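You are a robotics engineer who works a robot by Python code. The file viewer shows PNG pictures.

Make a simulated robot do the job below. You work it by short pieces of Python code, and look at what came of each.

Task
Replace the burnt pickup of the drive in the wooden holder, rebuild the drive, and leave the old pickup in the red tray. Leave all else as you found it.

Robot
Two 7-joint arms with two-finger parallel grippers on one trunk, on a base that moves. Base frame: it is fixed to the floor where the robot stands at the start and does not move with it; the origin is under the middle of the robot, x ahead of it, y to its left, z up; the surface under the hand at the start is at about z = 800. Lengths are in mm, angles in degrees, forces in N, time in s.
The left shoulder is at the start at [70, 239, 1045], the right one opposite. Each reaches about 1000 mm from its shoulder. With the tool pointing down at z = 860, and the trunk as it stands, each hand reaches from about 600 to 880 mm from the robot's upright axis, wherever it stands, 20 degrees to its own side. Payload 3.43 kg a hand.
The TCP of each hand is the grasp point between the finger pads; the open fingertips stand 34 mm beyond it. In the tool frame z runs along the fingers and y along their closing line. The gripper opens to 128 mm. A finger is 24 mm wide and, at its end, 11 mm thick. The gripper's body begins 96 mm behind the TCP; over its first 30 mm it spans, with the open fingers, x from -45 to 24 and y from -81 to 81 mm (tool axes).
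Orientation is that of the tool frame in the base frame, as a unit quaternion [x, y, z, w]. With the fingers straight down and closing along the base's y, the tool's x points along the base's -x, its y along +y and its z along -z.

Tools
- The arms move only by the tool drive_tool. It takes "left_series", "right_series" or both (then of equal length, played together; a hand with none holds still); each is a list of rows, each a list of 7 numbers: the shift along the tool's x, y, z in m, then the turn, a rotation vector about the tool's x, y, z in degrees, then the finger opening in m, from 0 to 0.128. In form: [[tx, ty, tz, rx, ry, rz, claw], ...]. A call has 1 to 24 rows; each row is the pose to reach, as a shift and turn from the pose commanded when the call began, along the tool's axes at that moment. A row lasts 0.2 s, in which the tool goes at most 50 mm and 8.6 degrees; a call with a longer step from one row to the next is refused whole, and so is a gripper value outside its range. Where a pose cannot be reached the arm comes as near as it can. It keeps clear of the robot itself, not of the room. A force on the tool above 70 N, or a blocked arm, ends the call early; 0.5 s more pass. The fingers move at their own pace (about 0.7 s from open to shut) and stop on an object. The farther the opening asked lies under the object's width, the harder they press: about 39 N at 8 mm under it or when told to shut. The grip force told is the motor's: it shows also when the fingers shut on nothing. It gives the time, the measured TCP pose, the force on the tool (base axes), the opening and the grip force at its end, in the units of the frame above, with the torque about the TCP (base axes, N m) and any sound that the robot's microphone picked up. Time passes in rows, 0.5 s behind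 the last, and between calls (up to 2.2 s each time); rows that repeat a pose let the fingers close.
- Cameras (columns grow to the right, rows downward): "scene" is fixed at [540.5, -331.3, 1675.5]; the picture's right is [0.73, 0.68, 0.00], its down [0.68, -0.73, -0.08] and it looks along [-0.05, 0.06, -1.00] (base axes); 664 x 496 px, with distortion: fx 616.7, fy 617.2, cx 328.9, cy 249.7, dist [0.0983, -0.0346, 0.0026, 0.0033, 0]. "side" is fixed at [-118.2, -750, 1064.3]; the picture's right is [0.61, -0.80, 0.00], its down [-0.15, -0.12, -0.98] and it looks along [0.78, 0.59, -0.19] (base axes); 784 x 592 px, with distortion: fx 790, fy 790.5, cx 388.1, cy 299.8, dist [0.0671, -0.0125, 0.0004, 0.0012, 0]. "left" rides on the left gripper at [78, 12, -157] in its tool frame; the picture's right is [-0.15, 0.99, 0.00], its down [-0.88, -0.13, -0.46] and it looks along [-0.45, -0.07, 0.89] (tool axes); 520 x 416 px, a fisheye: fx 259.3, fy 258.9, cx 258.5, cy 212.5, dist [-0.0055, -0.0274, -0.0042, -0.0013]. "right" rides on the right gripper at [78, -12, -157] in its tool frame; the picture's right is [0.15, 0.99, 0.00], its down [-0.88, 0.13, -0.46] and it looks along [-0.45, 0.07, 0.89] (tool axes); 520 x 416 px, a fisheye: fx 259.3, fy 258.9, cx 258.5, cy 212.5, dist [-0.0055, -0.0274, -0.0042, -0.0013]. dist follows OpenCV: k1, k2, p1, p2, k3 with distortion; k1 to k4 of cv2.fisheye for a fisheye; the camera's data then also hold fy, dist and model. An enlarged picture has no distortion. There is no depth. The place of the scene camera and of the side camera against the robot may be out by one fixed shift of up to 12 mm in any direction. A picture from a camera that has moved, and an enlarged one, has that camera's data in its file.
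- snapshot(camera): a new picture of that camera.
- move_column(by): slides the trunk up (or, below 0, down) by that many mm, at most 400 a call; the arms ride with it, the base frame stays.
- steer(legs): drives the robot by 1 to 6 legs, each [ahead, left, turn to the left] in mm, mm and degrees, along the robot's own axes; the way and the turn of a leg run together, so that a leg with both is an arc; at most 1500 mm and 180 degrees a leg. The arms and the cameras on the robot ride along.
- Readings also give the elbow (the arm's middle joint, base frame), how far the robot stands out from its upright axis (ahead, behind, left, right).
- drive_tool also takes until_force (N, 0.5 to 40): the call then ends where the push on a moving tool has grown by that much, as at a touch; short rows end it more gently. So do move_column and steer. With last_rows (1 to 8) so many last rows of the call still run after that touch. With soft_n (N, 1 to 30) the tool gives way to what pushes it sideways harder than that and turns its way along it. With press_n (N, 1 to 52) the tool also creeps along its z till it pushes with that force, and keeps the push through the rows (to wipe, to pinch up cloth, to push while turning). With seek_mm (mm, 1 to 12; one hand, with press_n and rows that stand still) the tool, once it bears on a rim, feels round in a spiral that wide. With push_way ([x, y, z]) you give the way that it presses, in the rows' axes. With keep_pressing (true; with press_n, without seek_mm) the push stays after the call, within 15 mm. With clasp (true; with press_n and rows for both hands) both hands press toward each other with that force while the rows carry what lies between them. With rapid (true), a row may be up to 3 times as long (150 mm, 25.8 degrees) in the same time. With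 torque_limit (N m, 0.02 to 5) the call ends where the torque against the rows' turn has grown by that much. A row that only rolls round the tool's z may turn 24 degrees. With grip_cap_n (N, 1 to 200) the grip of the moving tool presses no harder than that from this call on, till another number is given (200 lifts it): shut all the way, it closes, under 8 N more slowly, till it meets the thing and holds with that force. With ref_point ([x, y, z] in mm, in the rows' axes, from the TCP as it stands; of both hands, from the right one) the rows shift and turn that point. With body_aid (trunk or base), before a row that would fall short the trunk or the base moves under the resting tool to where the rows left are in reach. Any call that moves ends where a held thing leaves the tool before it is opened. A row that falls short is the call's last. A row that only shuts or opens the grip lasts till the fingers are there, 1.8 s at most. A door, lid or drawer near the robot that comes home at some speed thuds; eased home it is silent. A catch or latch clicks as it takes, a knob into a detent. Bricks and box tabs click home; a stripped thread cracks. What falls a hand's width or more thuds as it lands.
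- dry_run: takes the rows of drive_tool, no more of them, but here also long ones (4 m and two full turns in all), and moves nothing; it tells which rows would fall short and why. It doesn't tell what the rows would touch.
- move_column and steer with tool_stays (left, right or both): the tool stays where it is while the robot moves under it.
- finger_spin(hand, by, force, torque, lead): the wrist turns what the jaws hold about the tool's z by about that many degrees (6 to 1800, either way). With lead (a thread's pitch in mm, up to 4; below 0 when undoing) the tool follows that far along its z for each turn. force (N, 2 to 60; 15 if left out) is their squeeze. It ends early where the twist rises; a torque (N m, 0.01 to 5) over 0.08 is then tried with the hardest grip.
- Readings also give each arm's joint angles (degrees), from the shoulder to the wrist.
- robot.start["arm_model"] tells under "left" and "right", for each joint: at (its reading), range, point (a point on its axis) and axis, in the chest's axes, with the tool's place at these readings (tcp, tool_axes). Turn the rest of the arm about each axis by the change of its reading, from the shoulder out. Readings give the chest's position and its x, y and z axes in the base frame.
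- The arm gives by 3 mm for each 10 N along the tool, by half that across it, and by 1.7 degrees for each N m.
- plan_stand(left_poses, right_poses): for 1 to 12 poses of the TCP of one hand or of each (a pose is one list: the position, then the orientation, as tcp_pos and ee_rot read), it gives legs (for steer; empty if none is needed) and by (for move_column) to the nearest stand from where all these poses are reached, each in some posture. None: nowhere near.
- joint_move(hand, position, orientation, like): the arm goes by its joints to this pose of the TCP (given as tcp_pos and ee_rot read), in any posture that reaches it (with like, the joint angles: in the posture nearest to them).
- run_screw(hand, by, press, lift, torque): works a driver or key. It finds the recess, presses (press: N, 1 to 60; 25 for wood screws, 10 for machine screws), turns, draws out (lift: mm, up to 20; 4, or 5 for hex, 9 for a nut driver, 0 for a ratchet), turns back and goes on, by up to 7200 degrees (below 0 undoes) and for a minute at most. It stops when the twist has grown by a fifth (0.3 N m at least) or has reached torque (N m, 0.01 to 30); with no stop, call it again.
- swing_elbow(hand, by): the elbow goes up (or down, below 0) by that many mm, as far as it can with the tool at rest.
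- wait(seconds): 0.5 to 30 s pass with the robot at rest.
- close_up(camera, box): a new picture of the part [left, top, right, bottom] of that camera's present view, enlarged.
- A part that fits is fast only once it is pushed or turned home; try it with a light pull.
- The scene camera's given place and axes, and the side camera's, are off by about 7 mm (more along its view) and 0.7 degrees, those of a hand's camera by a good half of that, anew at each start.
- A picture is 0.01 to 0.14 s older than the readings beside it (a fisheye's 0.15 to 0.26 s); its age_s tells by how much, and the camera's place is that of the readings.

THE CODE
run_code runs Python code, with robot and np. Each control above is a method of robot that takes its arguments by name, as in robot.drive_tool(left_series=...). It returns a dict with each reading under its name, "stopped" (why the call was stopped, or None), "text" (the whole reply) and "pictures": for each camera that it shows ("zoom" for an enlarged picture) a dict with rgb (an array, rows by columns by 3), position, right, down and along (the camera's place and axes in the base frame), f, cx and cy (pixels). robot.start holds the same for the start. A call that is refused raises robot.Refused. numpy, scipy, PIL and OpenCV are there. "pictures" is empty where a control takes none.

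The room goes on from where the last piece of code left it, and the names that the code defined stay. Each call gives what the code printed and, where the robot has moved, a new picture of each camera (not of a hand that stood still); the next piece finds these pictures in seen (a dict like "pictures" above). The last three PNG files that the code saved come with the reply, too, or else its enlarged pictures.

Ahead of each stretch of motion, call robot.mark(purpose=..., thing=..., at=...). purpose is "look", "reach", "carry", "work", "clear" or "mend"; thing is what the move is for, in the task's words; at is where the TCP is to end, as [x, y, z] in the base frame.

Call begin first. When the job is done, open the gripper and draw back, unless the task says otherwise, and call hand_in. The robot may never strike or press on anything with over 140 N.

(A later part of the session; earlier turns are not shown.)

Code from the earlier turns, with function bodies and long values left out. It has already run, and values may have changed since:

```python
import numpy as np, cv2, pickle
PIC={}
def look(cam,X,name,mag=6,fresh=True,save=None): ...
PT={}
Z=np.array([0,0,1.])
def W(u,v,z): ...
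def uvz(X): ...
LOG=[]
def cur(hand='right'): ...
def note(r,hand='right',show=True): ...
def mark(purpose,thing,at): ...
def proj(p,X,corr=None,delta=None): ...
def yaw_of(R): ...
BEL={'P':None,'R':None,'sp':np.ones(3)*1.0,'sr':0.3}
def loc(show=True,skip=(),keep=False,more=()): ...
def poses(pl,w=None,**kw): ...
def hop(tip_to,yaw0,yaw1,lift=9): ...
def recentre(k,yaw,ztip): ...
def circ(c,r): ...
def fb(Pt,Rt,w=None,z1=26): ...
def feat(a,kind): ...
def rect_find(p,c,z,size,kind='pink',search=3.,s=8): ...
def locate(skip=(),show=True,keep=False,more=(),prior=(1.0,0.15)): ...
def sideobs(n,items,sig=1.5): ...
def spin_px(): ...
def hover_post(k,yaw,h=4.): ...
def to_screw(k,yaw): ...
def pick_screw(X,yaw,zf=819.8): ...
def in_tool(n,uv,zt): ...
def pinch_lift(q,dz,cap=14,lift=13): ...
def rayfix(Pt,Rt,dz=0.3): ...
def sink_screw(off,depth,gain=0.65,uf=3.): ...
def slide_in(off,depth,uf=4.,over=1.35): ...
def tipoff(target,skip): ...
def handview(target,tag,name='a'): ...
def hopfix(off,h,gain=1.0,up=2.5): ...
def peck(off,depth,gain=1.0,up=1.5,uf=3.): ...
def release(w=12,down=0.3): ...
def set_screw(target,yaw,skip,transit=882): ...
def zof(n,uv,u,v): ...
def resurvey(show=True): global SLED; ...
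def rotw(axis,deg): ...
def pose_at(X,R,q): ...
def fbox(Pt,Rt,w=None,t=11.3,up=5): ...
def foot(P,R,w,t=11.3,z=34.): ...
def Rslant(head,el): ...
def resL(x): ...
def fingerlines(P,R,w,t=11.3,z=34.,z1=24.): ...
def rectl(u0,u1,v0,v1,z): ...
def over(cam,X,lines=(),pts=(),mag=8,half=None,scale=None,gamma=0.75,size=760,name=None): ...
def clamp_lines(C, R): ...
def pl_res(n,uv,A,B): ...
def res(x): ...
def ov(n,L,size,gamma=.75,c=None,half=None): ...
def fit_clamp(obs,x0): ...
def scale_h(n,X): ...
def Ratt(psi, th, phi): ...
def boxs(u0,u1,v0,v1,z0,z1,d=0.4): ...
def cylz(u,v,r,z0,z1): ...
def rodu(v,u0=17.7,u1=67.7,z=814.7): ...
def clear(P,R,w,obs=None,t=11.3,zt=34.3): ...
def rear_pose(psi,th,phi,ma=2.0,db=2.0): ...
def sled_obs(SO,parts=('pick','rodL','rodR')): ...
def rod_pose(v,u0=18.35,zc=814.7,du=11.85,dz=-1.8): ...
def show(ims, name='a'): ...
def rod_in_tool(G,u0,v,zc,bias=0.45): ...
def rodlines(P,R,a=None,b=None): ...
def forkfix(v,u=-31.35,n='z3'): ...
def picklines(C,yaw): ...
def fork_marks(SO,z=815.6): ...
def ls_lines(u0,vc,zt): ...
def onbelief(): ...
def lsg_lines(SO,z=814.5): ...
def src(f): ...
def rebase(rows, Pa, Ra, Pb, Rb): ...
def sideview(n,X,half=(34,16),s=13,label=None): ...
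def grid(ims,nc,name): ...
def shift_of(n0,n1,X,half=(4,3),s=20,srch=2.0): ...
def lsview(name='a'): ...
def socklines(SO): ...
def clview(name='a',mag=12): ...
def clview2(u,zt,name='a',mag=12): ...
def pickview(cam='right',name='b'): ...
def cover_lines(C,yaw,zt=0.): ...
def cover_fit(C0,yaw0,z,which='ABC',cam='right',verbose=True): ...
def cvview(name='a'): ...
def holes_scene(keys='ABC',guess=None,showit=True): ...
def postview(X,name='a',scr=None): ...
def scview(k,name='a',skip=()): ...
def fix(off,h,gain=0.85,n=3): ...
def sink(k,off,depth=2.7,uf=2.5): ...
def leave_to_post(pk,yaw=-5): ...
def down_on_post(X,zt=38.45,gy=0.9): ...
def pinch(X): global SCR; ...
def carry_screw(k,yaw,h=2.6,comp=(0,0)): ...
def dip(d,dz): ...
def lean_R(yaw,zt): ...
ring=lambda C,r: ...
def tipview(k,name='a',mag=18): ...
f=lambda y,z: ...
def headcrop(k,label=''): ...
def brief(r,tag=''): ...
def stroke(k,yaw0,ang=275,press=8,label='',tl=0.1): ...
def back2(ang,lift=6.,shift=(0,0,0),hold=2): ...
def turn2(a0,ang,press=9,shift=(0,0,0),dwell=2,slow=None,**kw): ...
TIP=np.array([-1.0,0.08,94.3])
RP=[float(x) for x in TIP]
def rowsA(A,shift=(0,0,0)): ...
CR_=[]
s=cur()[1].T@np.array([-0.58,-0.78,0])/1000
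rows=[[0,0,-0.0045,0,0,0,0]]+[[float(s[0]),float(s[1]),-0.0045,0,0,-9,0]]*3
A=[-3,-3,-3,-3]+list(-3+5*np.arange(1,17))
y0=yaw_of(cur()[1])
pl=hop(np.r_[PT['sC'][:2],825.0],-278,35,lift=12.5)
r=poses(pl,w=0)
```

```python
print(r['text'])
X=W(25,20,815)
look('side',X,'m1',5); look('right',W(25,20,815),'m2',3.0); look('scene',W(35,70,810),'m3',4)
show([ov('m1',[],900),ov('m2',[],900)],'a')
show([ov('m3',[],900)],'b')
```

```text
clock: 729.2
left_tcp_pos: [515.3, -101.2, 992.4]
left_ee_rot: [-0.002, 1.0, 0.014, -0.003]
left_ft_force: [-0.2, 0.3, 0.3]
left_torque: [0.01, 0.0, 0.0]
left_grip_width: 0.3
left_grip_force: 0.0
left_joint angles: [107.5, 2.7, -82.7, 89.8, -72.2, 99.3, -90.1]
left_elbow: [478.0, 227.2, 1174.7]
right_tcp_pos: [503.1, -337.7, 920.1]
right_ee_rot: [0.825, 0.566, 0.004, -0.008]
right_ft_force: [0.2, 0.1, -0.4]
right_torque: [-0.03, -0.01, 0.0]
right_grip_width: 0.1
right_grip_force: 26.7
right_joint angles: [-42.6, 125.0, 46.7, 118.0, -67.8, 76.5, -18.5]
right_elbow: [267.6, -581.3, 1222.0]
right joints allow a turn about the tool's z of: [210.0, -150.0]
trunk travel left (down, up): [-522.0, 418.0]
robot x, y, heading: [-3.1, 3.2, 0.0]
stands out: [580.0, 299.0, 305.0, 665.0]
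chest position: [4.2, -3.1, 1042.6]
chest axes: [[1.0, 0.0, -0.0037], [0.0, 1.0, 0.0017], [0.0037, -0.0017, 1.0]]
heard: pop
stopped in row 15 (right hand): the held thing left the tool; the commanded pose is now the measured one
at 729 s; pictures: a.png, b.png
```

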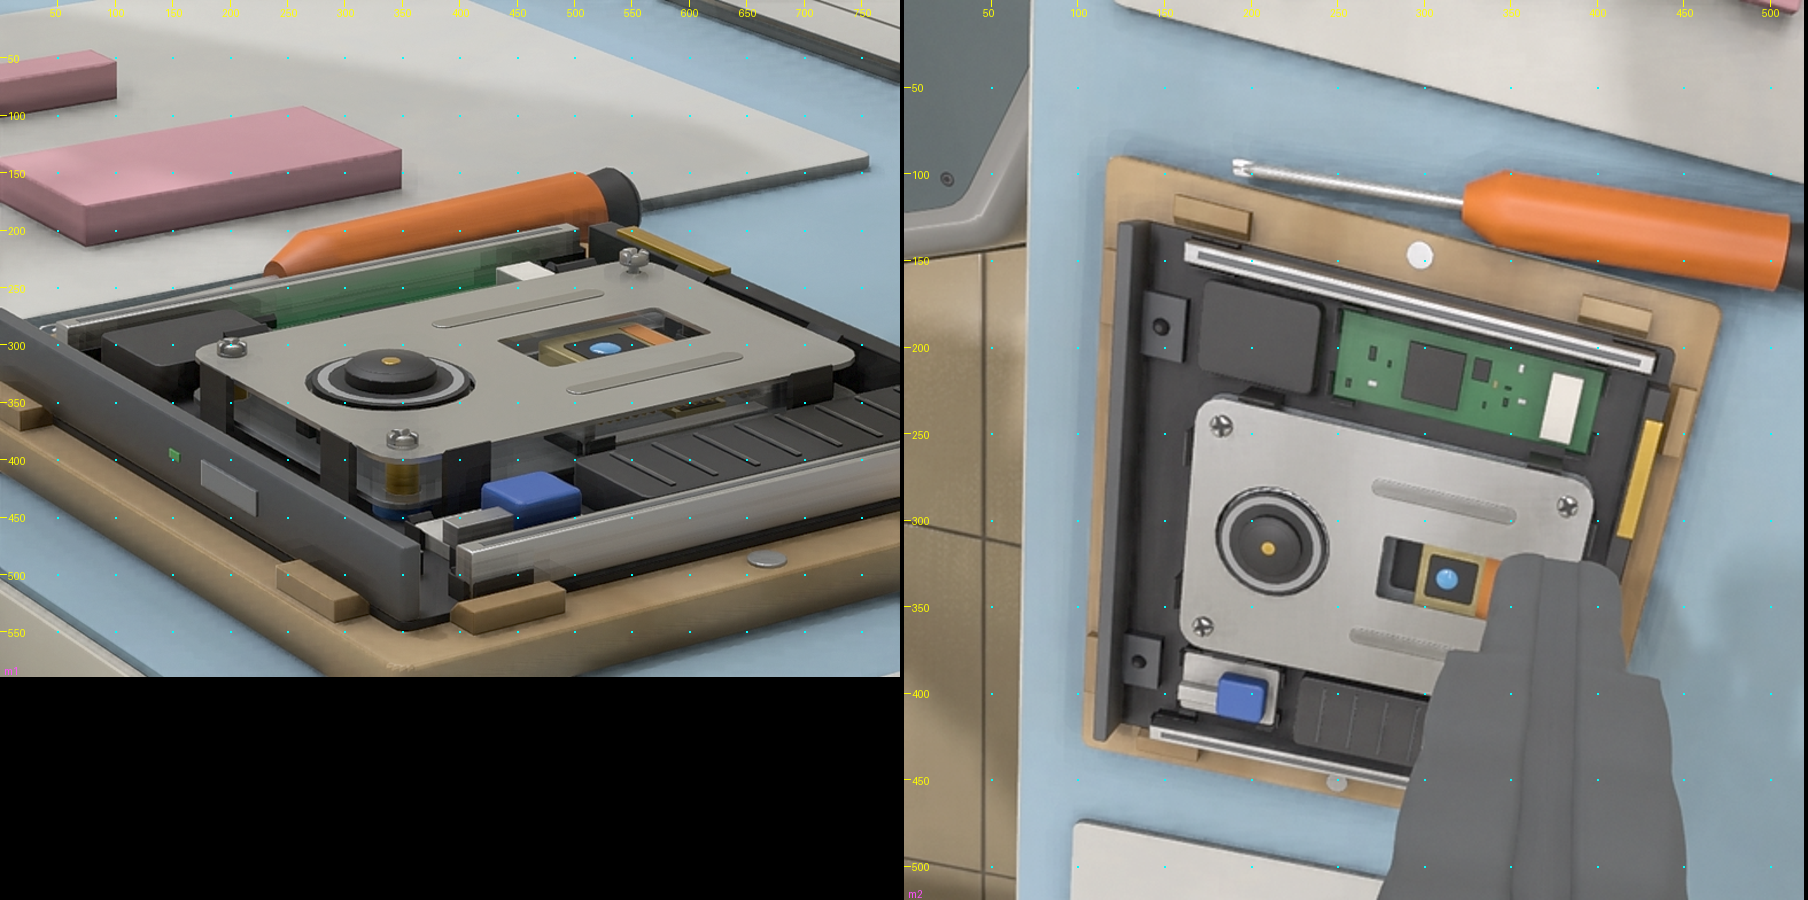

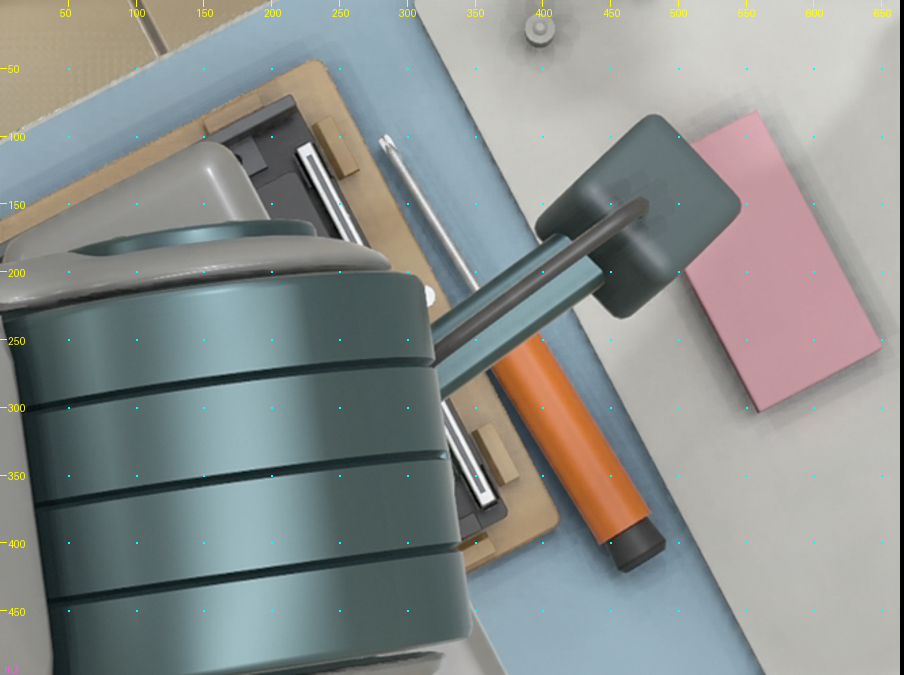

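```python
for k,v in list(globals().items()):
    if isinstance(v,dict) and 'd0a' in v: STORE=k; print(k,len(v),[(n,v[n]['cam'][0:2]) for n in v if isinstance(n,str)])
print({k:np.round(uvz(v),1).tolist() for k,v in PT.items()})
P,R=cur(); BEL.update(P=P.copy(),R=R.copy(),sp=np.array([2.,2.,2.]),sr=0.6); loc()
```

```text
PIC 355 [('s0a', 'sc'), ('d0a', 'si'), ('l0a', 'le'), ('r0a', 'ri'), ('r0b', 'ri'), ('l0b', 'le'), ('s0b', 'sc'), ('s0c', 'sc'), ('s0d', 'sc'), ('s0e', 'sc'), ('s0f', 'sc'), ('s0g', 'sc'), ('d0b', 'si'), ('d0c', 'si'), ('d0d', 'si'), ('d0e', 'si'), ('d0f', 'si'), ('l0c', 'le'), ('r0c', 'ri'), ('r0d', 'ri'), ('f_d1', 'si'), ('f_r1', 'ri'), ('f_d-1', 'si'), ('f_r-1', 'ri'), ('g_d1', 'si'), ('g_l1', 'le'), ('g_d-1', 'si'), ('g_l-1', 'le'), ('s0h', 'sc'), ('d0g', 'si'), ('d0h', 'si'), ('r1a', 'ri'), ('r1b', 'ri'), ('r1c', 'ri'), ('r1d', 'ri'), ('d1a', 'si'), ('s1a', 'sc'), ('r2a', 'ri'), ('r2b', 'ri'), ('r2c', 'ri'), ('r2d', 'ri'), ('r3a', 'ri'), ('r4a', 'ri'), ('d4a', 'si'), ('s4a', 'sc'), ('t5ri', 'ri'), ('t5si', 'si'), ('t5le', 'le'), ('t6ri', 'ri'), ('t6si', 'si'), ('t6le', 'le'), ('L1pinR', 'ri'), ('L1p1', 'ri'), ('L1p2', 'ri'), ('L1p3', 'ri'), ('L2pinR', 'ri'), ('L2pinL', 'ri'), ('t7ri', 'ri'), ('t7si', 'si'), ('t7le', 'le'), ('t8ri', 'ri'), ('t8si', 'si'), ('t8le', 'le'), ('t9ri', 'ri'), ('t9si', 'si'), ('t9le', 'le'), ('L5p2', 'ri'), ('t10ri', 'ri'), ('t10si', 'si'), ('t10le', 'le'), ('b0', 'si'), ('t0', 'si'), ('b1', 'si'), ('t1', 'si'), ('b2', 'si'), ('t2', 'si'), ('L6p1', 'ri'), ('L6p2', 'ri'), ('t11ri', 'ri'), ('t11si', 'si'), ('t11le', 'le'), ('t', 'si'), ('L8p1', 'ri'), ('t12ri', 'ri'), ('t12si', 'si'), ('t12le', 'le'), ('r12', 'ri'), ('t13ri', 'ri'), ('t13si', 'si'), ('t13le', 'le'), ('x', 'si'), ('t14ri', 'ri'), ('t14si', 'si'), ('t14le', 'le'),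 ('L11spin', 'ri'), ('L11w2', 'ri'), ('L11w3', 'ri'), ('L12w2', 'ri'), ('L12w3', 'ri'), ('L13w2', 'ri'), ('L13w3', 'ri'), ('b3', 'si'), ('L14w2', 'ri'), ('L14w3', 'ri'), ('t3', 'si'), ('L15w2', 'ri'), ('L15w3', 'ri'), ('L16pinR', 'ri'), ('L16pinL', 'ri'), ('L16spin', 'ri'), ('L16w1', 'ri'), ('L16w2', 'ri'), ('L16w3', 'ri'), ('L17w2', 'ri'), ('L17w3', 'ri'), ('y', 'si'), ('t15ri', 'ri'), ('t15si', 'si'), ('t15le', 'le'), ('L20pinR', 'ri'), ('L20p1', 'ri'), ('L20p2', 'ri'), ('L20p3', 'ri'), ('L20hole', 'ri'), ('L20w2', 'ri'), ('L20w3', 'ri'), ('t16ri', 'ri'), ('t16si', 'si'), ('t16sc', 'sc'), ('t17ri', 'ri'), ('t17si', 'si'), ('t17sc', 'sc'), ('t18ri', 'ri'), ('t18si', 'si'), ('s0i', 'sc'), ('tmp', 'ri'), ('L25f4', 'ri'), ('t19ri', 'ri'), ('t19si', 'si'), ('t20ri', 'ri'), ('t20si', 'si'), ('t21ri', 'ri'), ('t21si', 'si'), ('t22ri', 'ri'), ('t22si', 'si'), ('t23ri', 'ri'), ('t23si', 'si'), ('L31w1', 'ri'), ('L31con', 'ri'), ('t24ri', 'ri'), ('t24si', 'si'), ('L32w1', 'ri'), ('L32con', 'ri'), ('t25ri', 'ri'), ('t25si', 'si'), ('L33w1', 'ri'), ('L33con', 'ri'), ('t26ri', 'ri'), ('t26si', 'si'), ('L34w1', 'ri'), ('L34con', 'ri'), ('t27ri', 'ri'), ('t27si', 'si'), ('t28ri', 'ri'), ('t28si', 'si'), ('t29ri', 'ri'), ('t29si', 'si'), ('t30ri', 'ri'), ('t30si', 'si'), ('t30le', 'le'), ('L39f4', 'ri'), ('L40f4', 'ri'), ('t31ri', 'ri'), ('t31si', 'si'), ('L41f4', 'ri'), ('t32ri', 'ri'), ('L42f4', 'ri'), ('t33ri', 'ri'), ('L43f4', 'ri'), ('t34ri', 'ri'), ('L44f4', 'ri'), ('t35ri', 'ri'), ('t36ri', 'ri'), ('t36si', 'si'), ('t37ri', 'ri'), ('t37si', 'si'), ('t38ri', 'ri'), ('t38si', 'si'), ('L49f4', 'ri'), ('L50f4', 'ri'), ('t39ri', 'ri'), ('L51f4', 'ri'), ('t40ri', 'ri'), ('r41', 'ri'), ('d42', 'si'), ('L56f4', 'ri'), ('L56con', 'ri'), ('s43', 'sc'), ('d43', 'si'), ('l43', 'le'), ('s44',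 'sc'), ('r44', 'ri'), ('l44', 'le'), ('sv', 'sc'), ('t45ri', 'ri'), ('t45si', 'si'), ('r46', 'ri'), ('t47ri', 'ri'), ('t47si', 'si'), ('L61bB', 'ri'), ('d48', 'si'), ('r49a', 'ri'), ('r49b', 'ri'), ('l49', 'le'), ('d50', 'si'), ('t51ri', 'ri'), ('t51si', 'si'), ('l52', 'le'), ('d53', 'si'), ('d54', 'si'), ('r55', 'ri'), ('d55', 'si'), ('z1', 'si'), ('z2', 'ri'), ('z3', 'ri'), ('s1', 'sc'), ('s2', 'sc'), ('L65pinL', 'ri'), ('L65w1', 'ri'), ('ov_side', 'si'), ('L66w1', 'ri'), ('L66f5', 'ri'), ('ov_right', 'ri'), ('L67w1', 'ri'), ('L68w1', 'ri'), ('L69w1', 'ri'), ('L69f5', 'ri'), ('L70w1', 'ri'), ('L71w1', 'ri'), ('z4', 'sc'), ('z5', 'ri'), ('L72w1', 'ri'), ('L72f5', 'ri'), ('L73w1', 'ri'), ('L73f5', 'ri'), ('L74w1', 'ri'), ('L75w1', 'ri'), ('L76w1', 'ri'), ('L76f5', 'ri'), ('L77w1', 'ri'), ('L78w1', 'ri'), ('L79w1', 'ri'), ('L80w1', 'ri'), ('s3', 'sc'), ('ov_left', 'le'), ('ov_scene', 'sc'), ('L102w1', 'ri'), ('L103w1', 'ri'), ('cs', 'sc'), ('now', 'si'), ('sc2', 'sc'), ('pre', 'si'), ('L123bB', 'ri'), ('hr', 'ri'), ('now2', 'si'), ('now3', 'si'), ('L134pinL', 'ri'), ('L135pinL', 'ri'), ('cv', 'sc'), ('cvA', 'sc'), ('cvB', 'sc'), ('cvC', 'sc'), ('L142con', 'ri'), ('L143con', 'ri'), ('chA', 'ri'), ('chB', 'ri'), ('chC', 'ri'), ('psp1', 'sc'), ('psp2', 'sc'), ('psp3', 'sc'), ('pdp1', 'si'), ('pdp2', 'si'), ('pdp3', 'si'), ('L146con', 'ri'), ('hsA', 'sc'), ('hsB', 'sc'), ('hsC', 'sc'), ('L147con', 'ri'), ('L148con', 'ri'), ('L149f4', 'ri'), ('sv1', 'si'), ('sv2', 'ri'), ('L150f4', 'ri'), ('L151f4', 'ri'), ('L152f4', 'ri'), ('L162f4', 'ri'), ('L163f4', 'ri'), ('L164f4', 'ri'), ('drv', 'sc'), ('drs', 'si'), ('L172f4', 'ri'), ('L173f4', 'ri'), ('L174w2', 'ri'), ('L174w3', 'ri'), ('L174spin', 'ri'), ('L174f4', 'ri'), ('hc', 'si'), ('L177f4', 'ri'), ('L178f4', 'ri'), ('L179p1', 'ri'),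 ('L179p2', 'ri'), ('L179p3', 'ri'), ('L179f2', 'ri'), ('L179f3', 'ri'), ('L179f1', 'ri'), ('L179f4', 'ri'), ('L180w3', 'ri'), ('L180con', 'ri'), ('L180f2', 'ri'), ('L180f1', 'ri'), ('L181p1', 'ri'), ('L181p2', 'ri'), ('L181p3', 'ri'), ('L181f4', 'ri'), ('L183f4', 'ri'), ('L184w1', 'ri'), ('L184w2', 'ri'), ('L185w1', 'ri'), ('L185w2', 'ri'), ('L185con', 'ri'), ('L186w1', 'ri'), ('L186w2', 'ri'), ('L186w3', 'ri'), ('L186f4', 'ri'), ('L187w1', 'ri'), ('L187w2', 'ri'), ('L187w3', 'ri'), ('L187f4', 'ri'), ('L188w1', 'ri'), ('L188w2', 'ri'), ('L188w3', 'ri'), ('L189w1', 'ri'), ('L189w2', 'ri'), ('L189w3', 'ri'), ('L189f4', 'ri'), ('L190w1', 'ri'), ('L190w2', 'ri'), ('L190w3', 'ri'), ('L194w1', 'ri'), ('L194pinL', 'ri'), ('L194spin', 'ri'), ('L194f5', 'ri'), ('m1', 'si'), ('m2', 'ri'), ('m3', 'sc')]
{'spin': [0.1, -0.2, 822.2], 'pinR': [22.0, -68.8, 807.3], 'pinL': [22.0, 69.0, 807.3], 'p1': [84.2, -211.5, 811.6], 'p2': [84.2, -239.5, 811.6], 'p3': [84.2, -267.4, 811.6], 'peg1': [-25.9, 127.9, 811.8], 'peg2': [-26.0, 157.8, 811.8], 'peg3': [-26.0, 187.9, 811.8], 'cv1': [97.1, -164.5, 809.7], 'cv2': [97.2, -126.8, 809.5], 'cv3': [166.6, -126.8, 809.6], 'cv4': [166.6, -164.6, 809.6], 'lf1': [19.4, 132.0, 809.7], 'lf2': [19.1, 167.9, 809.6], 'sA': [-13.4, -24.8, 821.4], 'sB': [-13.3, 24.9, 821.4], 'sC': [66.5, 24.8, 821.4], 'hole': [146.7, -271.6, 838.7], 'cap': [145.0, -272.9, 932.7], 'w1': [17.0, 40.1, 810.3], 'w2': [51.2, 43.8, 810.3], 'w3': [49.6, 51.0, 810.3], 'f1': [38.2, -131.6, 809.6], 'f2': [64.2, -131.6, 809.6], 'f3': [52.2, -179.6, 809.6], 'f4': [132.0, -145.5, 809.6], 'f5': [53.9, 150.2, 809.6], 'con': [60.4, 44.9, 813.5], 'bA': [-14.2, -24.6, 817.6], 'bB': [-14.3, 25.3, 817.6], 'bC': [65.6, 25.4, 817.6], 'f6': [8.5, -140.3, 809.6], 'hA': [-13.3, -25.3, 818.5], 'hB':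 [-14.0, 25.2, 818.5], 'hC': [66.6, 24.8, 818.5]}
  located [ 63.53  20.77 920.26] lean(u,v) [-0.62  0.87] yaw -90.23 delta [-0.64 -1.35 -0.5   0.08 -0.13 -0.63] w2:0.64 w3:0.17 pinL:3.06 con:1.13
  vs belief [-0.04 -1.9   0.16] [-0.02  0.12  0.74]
at 729 s; pictures: 2941_zoom.png, 2942_zoom.png, 2943_zoom.png
```

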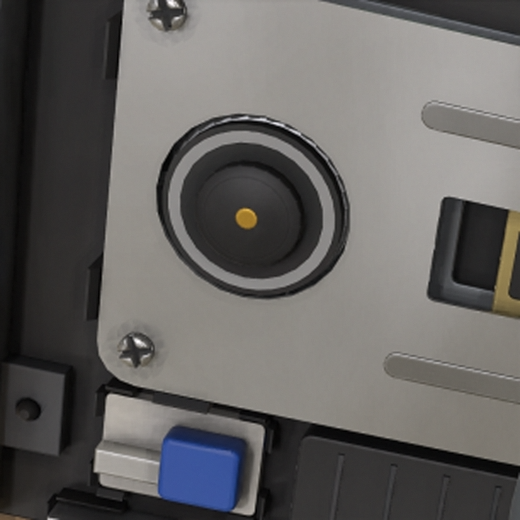

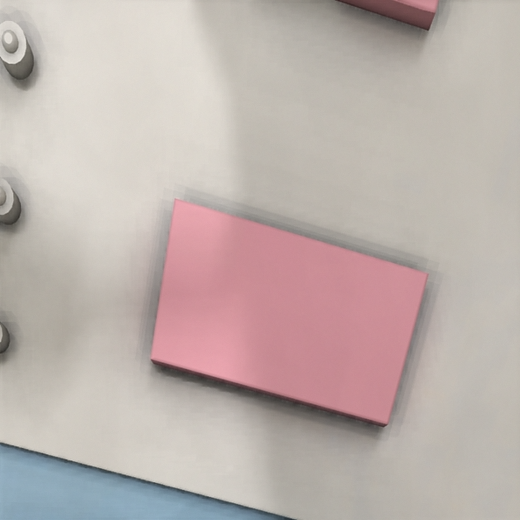

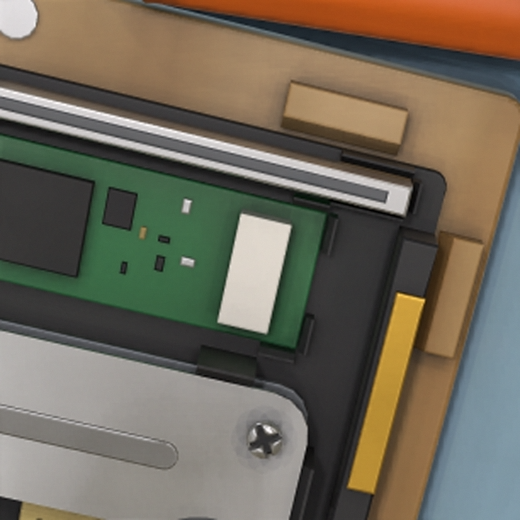

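```python
p=PIC['d0a']; print(p['f'],p['rgb'].shape)
X=W(22,0,812)
look('side',X,'n0',3.5)
ims=[sideview('d0a',X,(95,36),10,label='found'),sideview('n0',X,(95,36),10,label='now')]
grid(ims,1,'a')
```

```text
4745.9 (591, 784, 3)
at 729 s; pictures: a.png
```

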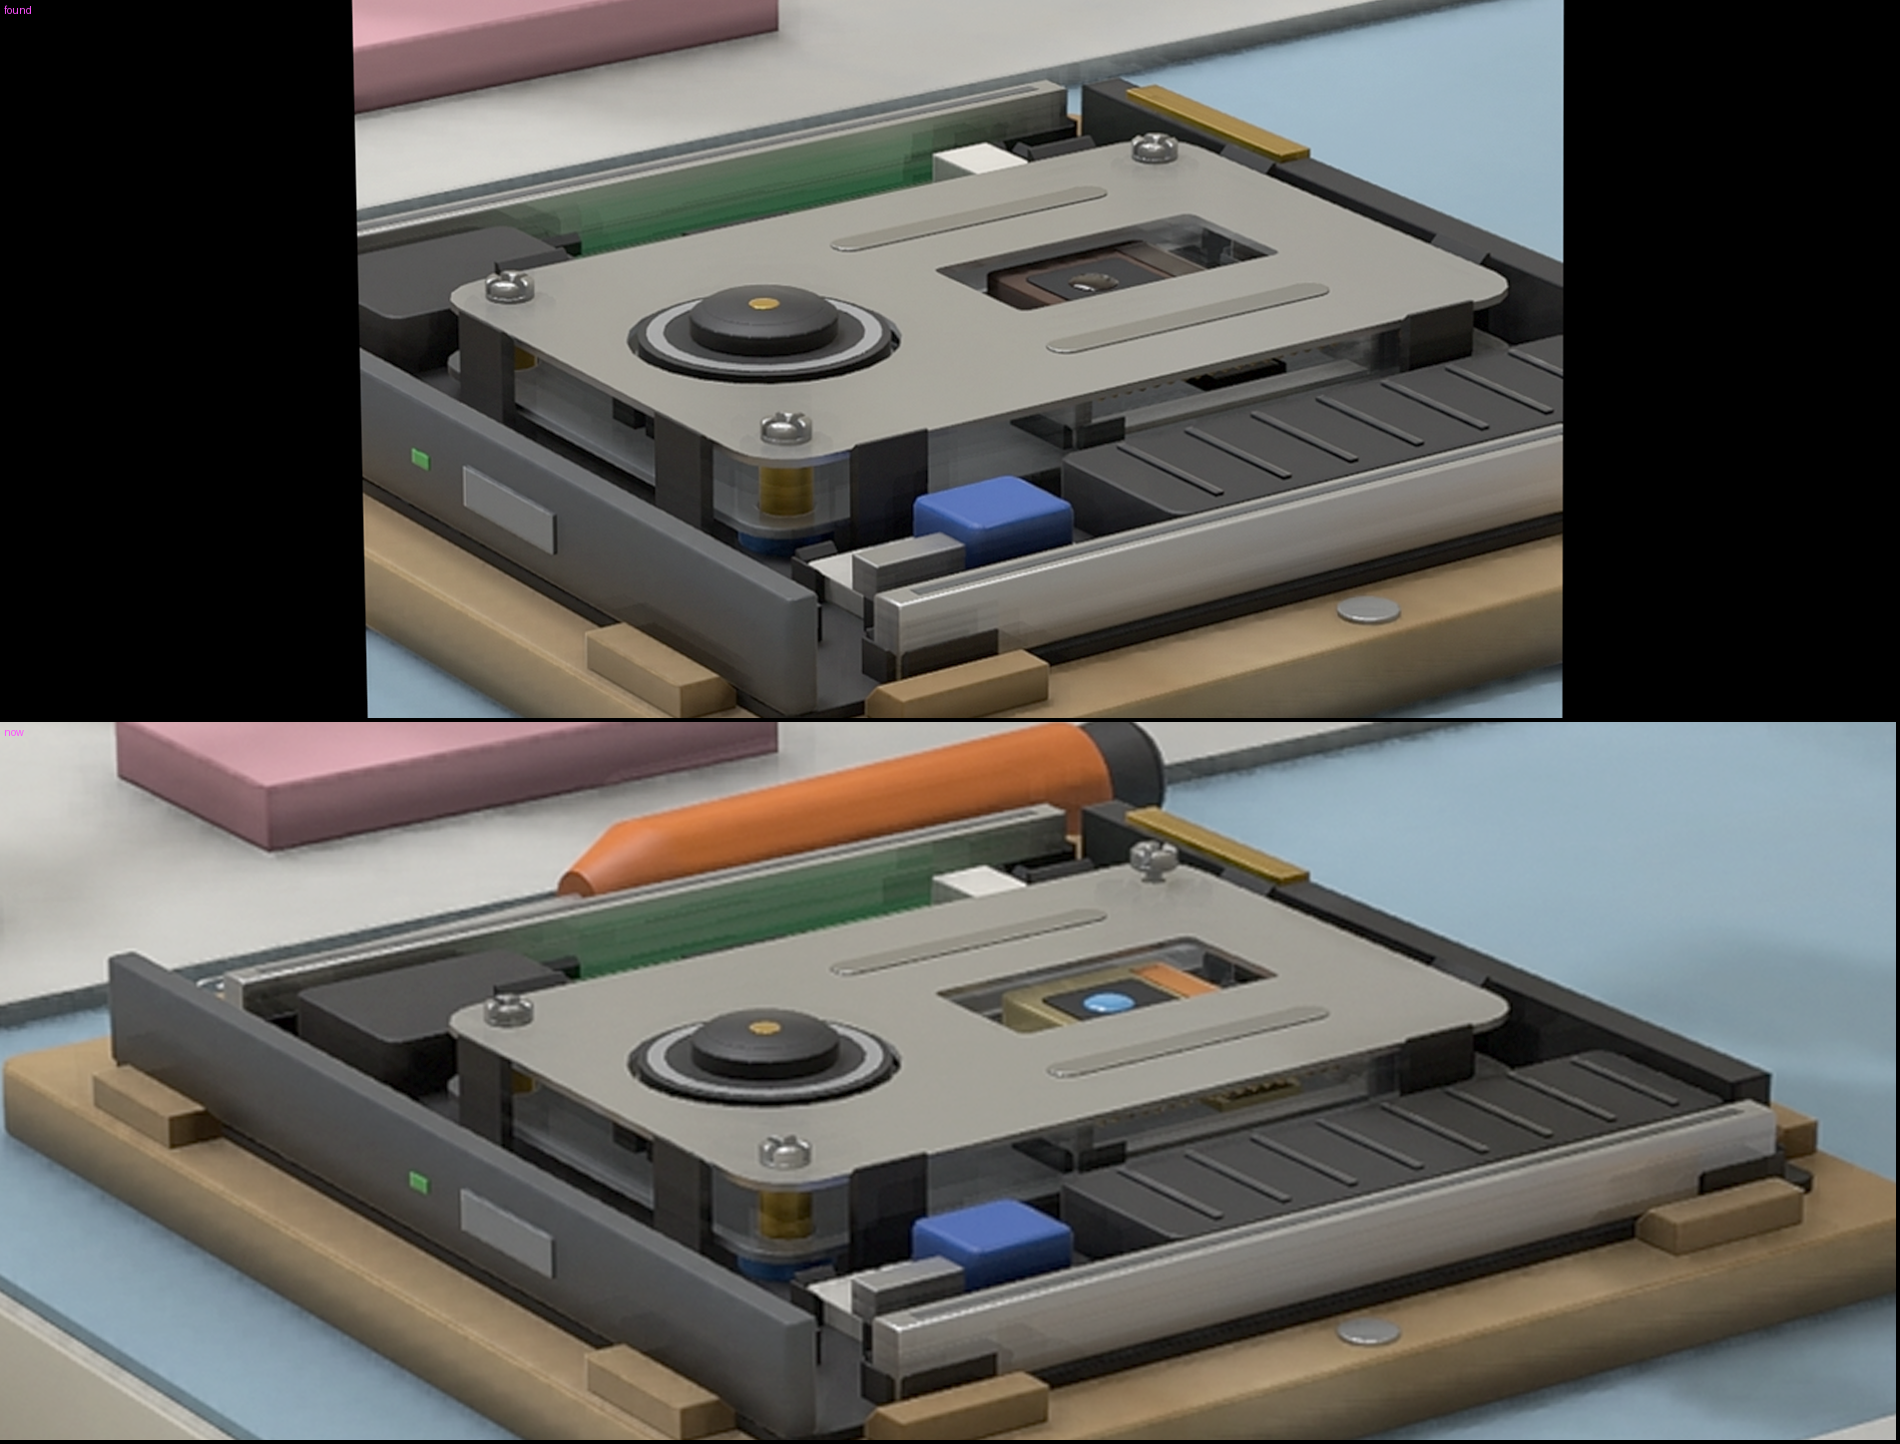

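```python
for n in PIC:
    p=PIC[n]
    if p['cam'] in('side','scene') :
        uv=proj(p,W(22,0,812)); h,w=p['rgb'].shape[:2]
        sc=p['f']/np.linalg.norm(W(22,0,812)-np.array(p['position']))
        uv=np.ravel(uv)
        if -300<uv[0]<w+300 and -300<uv[1]<h+300 and sc>1.5: print(n,p['cam'],np.round(uv),(w,h),'px/mm %.1f'%sc)
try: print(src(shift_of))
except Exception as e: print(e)
```

```text
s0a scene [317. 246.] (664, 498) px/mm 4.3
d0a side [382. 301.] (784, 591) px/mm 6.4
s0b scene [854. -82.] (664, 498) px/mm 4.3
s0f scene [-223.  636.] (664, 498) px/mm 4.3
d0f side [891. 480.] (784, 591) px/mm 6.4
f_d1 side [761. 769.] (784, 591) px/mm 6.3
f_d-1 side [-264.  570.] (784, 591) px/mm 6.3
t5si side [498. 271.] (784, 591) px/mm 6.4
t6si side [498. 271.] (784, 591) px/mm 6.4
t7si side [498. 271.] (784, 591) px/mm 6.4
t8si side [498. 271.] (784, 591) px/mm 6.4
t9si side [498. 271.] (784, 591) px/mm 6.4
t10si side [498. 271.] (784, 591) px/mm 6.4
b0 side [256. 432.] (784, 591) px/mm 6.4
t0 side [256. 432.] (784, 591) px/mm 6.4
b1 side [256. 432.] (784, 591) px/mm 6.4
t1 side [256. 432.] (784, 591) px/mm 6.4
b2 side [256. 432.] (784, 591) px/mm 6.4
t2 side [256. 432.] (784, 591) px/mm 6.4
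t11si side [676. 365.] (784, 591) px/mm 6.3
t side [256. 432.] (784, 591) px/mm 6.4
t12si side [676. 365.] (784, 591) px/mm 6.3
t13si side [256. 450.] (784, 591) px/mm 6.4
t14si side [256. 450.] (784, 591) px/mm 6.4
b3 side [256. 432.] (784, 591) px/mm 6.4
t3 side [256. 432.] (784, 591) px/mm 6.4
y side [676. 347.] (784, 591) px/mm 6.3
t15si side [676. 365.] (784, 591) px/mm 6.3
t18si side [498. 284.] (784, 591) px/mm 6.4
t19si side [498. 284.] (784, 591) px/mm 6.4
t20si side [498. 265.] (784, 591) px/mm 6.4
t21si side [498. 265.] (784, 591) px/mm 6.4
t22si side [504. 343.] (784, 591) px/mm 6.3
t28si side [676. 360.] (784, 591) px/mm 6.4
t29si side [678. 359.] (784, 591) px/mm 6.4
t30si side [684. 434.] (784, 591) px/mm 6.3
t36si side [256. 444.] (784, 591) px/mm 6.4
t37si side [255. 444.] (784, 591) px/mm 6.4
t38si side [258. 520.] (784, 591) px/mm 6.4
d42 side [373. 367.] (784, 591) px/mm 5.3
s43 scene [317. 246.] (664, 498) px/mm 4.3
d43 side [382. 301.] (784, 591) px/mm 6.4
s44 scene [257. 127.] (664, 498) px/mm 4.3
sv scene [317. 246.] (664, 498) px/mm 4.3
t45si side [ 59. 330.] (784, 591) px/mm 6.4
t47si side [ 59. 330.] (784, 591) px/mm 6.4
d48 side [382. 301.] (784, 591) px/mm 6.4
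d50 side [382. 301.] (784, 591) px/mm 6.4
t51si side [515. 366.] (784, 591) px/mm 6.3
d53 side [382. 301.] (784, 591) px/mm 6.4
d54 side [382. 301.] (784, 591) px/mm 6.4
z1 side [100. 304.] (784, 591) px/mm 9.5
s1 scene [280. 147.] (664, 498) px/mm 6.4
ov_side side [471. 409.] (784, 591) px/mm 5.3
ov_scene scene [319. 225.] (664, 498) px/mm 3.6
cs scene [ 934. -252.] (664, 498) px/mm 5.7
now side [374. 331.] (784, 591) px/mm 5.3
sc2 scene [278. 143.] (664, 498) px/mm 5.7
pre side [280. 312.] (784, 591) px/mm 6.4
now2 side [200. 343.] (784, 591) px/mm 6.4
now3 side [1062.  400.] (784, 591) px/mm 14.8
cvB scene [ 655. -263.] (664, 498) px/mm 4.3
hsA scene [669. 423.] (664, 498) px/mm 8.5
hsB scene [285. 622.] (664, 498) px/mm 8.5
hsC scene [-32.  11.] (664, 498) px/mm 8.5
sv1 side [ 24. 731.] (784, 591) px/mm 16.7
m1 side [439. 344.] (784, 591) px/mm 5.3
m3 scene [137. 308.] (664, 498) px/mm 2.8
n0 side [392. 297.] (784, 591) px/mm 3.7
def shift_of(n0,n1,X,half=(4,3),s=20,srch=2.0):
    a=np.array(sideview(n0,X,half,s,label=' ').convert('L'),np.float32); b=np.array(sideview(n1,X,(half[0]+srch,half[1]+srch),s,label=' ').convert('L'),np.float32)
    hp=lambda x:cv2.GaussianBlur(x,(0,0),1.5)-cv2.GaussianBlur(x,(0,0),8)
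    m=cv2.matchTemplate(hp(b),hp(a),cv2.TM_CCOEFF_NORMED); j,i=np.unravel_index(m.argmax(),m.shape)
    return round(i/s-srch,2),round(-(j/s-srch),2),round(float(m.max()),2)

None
at 729 s; pictures: none, as the robot has not moved
```

```python
p=PIC['d0a']
# same framing as d0a
ray_c=np.array(p['along']); Xc=np.array(p['position'])+ray_c*745
look('side',Xc,'n1',6.0)
a=PIC['d0a']['rgb']; b=PIC['n1']['rgb']; print(a.shape,b.shape,PIC['n1']['f'],PIC['d0a']['f'],PIC['n1']['along'],PIC['d0a']['along'],PIC['n1']['cx'],PIC['d0a']['cx'])
def shift2(n0,n1,X,half=(4,3),s=20,srch=1.5):
    a=np.array(sideview(n0,X,half,s,label=' ').convert('L'),np.float32); b=np.array(sideview(n1,X,(half[0]+srch,half[1]+srch),s,label=' ').convert('L'),np.float32)
    hp=lambda x:cv2.GaussianBlur(x,(0,0),2)-cv2.GaussianBlur(x,(0,0),10)
    m=cv2.matchTemplate(hp(b),hp(a),cv2.TM_CCOEFF_NORMED); j,i=np.unravel_index(m.argmax(),m.shape)
    di=dj=0
    if 0<i<m.shape[1]-1: di=0.5*(m[j,i-1]-m[j,i+1])/(m[j,i-1]-2*m[j,i]+m[j,i+1])
    if 0<j<m.shape[0]-1: dj=0.5*(m[j-1,i]-m[j+1,i])/(m[j-1,i]-2*m[j,i]+m[j+1,i])
    return round(float((i+di)/s-srch),2),round(float(-((j+dj)/s-srch)),2),round(float(m.max()),2)
# features picked in the 10 px/mm comparison picture (centre W(22,0,812) at 950,360)
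X0=W(22,0,812); cp=np.array(p['position']); 
im=sideview('d0a',X0,(95,36),10,label=' ')
dv=X0-cp; dv/=np.linalg.norm(dv); rt=np.cross(dv,Z); rt/=np.linalg.norm(rt); up=np.cross(rt,dv)
F={'holder cleat':(660,665),'holder pin':(1368,610),'bezel led':(420,458),'bezel btn':(510,510),'bezel corner':(800,600),'railR front':(900,605),'railR clip':(900,655),'railL rear':(1045,95),'rear wall':(1110,92),'gold':(1290,152),'pcb con':(985,160),
   'solenoid':(1000,500),'sol plunger':(900,560),'sol clip':(812,560),'ribbed':(1110,470),'ribbed2':(1400,410),'block':(500,245),'spindle':(764,305),'cover rib':(1065,345),'cover rib2':(1090,192),'cover corner':(1490,285),'cover cornerB':(465,295),'boss A':(785,500),'damper':(770,542),'tab':(890,450),'tab2':(1440,330),'tab3':(680,450),'window':(1255,250)}
for k,(x,y) in F.items():
    X=X0+rt*(x-950)/10-up*(y-360)/10
    print('%-14s'%k,shift2('d0a','n1',X,(3.5,2.5)))
```

```text
(591, 784, 3) (591, 784, 3) 4734.5 4745.9 [ 0.78  0.59 -0.19] [ 0.78  0.59 -0.19] 407.2 228.8
holder cleat   (-1.5, 1.5, 0.0)
holder pin     (-1.5, 1.5, 0.0)
bezel led      (-1.5, 1.5, 0.0)
bezel btn      (-1.5, 1.5, 0.0)
bezel corner   (-1.5, 1.5, 0.0)
railR front    (-1.5, 1.5, 0.0)
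railR clip     (-1.5, 1.5, 0.0)
railL rear     (-1.5, 1.5, 0.0)
rear wall      (-1.5, 1.5, 0.0)
gold           (-1.5, 1.5, 0.0)
pcb con        (-1.5, 1.5, 0.0)
solenoid       (-1.5, 1.5, 0.0)
sol plunger    (-1.5, 1.5, 0.0)
sol clip       (-1.5, 1.5, 0.0)
ribbed         (-1.5, 1.5, 0.0)
ribbed2        (-1.5, 1.5, 0.0)
block          (-1.5, 1.5, 0.0)
spindle        (-1.5, 1.5, 0.0)
cover rib      (-1.5, 1.5, 0.0)
cover rib2     (-1.5, 1.5, 0.0)
cover corner   (-1.5, 1.5, 0.0)
cover cornerB  (-1.5, 1.5, 0.0)
boss A         (-1.5, 1.5, 0.0)
damper         (-1.5, 1.5, 0.0)
tab            (-1.5, 1.5, 0.0)
tab2           (-1.5, 1.5, 0.0)
tab3           (-1.5, 1.5, 0.0)
window         (-1.5, 1.5, 0.0)
at 729 s; pictures: 2947_zoom.png
```

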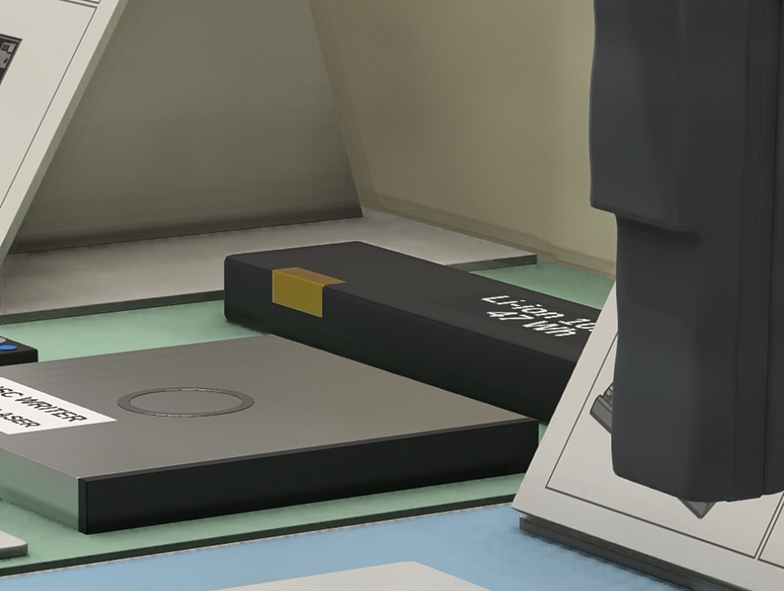

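```python
look('side',W(22,0,812),'n1',6.0)
def shifts(n0,n1,keys=None):
    for k,(x,y) in F.items():
        if keys and k not in keys: continue
        X=X0+rt*(x-950)/10-up*(y-360)/10
        print('%-14s'%k,shift2(n0,n1,X,(3.5,2.5)))
shifts('d0a','n1')
grid([sideview('d0a',X0,(60,36),15,label='found'),sideview('n1',X0,(60,36),15,label='now')],1,'a')
```

```text
holder cleat   (0.05, -0.1, 0.92)
holder pin     (0.08, -0.08, 0.91)
bezel led      (-0.11, -0.23, 0.96)
bezel btn      (-0.59, 0.06, 0.95)
bezel corner   (-0.05, -0.25, 0.9)
railR front    (-0.08, -0.26, 0.97)
railR clip     (-0.08, -0.16, 0.81)
railL rear     (-0.04, -0.27, 0.74)
rear wall      (0.03, -1.3, 0.43)
gold           (-0.01, -0.17, 0.94)
pcb con        (-0.04, -0.16, 0.99)
solenoid       (0.03, -0.25, 0.9)
sol plunger    (-0.09, -0.25, 0.94)
sol clip       (-0.08, -0.25, 0.97)
ribbed         (-0.01, -0.24, 0.94)
ribbed2        (-0.0, -0.2, 0.98)
block          (-0.07, -0.16, 0.76)
spindle        (0.11, -0.27, 0.98)
cover rib      (0.05, -0.18, 0.97)
cover rib2     (-0.04, -0.15, 0.99)
cover corner   (0.08, -0.13, 0.95)
cover cornerB  (-0.02, -0.26, 0.76)
boss A         (0.05, -0.32, 0.81)
damper         (-0.0, -0.3, 0.88)
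tab            (-0.01, -0.2, 0.99)
tab2           (0.02, -0.16, 0.88)
tab3           (-0.05, -0.21, 0.88)
window         (0.08, -0.13, 0.95)
at 729 s; pictures: none, as the robot has not moved
```

```python
p=PIC['d0a']; print({k:p[k] for k in p if k!='rgb'})
for n in ['d43','d48','d50','d53','d54']: print(n,PIC[n]['f'],PIC[n]['cx'],PIC[n]['cy'])
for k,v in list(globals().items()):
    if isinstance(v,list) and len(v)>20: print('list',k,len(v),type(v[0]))
mag=p['f']/790
l=388.1-p['cx']/mag; t=299.8-p['cy']/mag
print(l,t,l+784/mag,t+591/mag)
```

```text
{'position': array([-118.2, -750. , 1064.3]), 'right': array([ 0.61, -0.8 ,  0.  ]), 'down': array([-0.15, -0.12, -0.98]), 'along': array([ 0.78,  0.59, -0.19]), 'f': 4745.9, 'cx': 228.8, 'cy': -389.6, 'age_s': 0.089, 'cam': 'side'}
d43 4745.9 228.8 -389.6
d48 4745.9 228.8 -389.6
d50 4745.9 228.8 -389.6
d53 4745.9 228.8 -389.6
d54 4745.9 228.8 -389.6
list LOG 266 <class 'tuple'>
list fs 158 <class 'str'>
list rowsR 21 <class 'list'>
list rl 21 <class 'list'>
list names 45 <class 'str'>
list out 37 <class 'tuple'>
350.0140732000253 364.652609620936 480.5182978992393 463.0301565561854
at 729 s; pictures: none, as the robot has not moved
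```

```python
print(LOG[-1]); 
for e in LOG:
    s=str(e)
    if 'heard' in s: print(s[:300])
for box in ([350,365,480,463],):
    q=robot.close_up(camera='side',box=box)['pictures']['zoom']; print(q['f'],q['cx'],q['cy'],q['rgb'].shape)
    q=dict(q); q['cam']='side'; PIC['n2']=q
```

```text
(729.2, array([ 503.1, -337.7,  920.1]), array([[ 0.36,  0.93, -0.  ],
       [ 0.93, -0.36,  0.02],
       [ 0.02, -0.01, -1.  ]]), 0.1)
4769.6 230.0 -391.6 (591, 784, 3)
at 729 s; pictures: 2950_zoom.png
```

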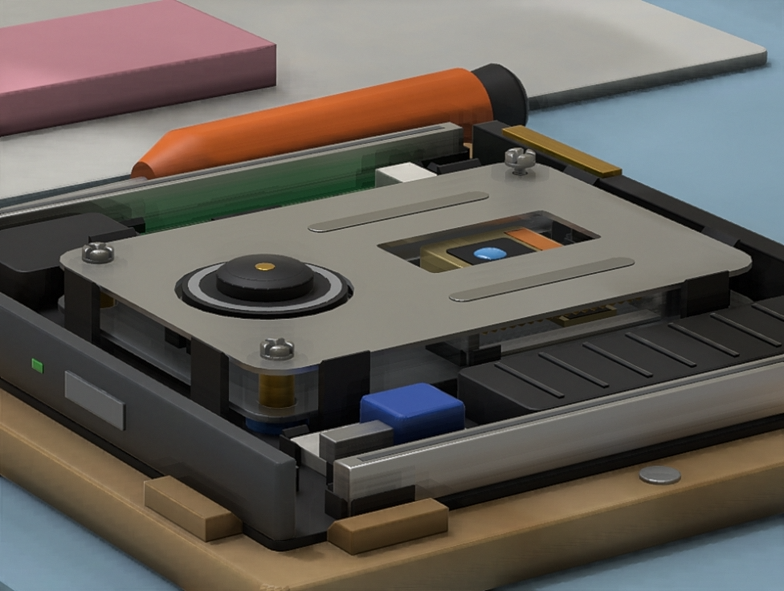

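```python
for box in ([350,365,481,463],[350,365,481,464],[350,365,480.7,463.7],[350,365,480.67,463.67],[350,364.65,480.65,463.3]):
    q=robot.close_up(camera='side',box=box)['pictures']['zoom']; print(box,q['f'],q['cx'],q['cy'],q['rgb'].shape)
    if abs(q['f']-4745.9)<0.5 and abs(q['cx']-228.8)<0.2 and abs(q['cy']+389.6)<0.2:
        q=dict(q); q['cam']='side'; PIC['n2']=q; BOX0=box; print('match'); break
from PIL import Image
Image.fromarray(np.vstack([PIC['d0a']['rgb'],PIC['n2']['rgb']])).save('a.png')
```

```text
[350, 365, 481, 463] 4734.1 228.3 -386.5 (591, 784, 3)
[350, 365, 481, 464] 4734.1 228.3 -389.4 (591, 784, 3)
[350, 365, 480.7, 463.7] 4745.9 228.8 -390.1 (591, 784, 3)
[350, 365, 480.67, 463.67] 4745.9 228.8 -390.1 (591, 784, 3)
[350, 364.65, 480.65, 463.3] 4748.8 229.0 -388.6 (591, 784, 3)
at 729 s; pictures: a.png
```

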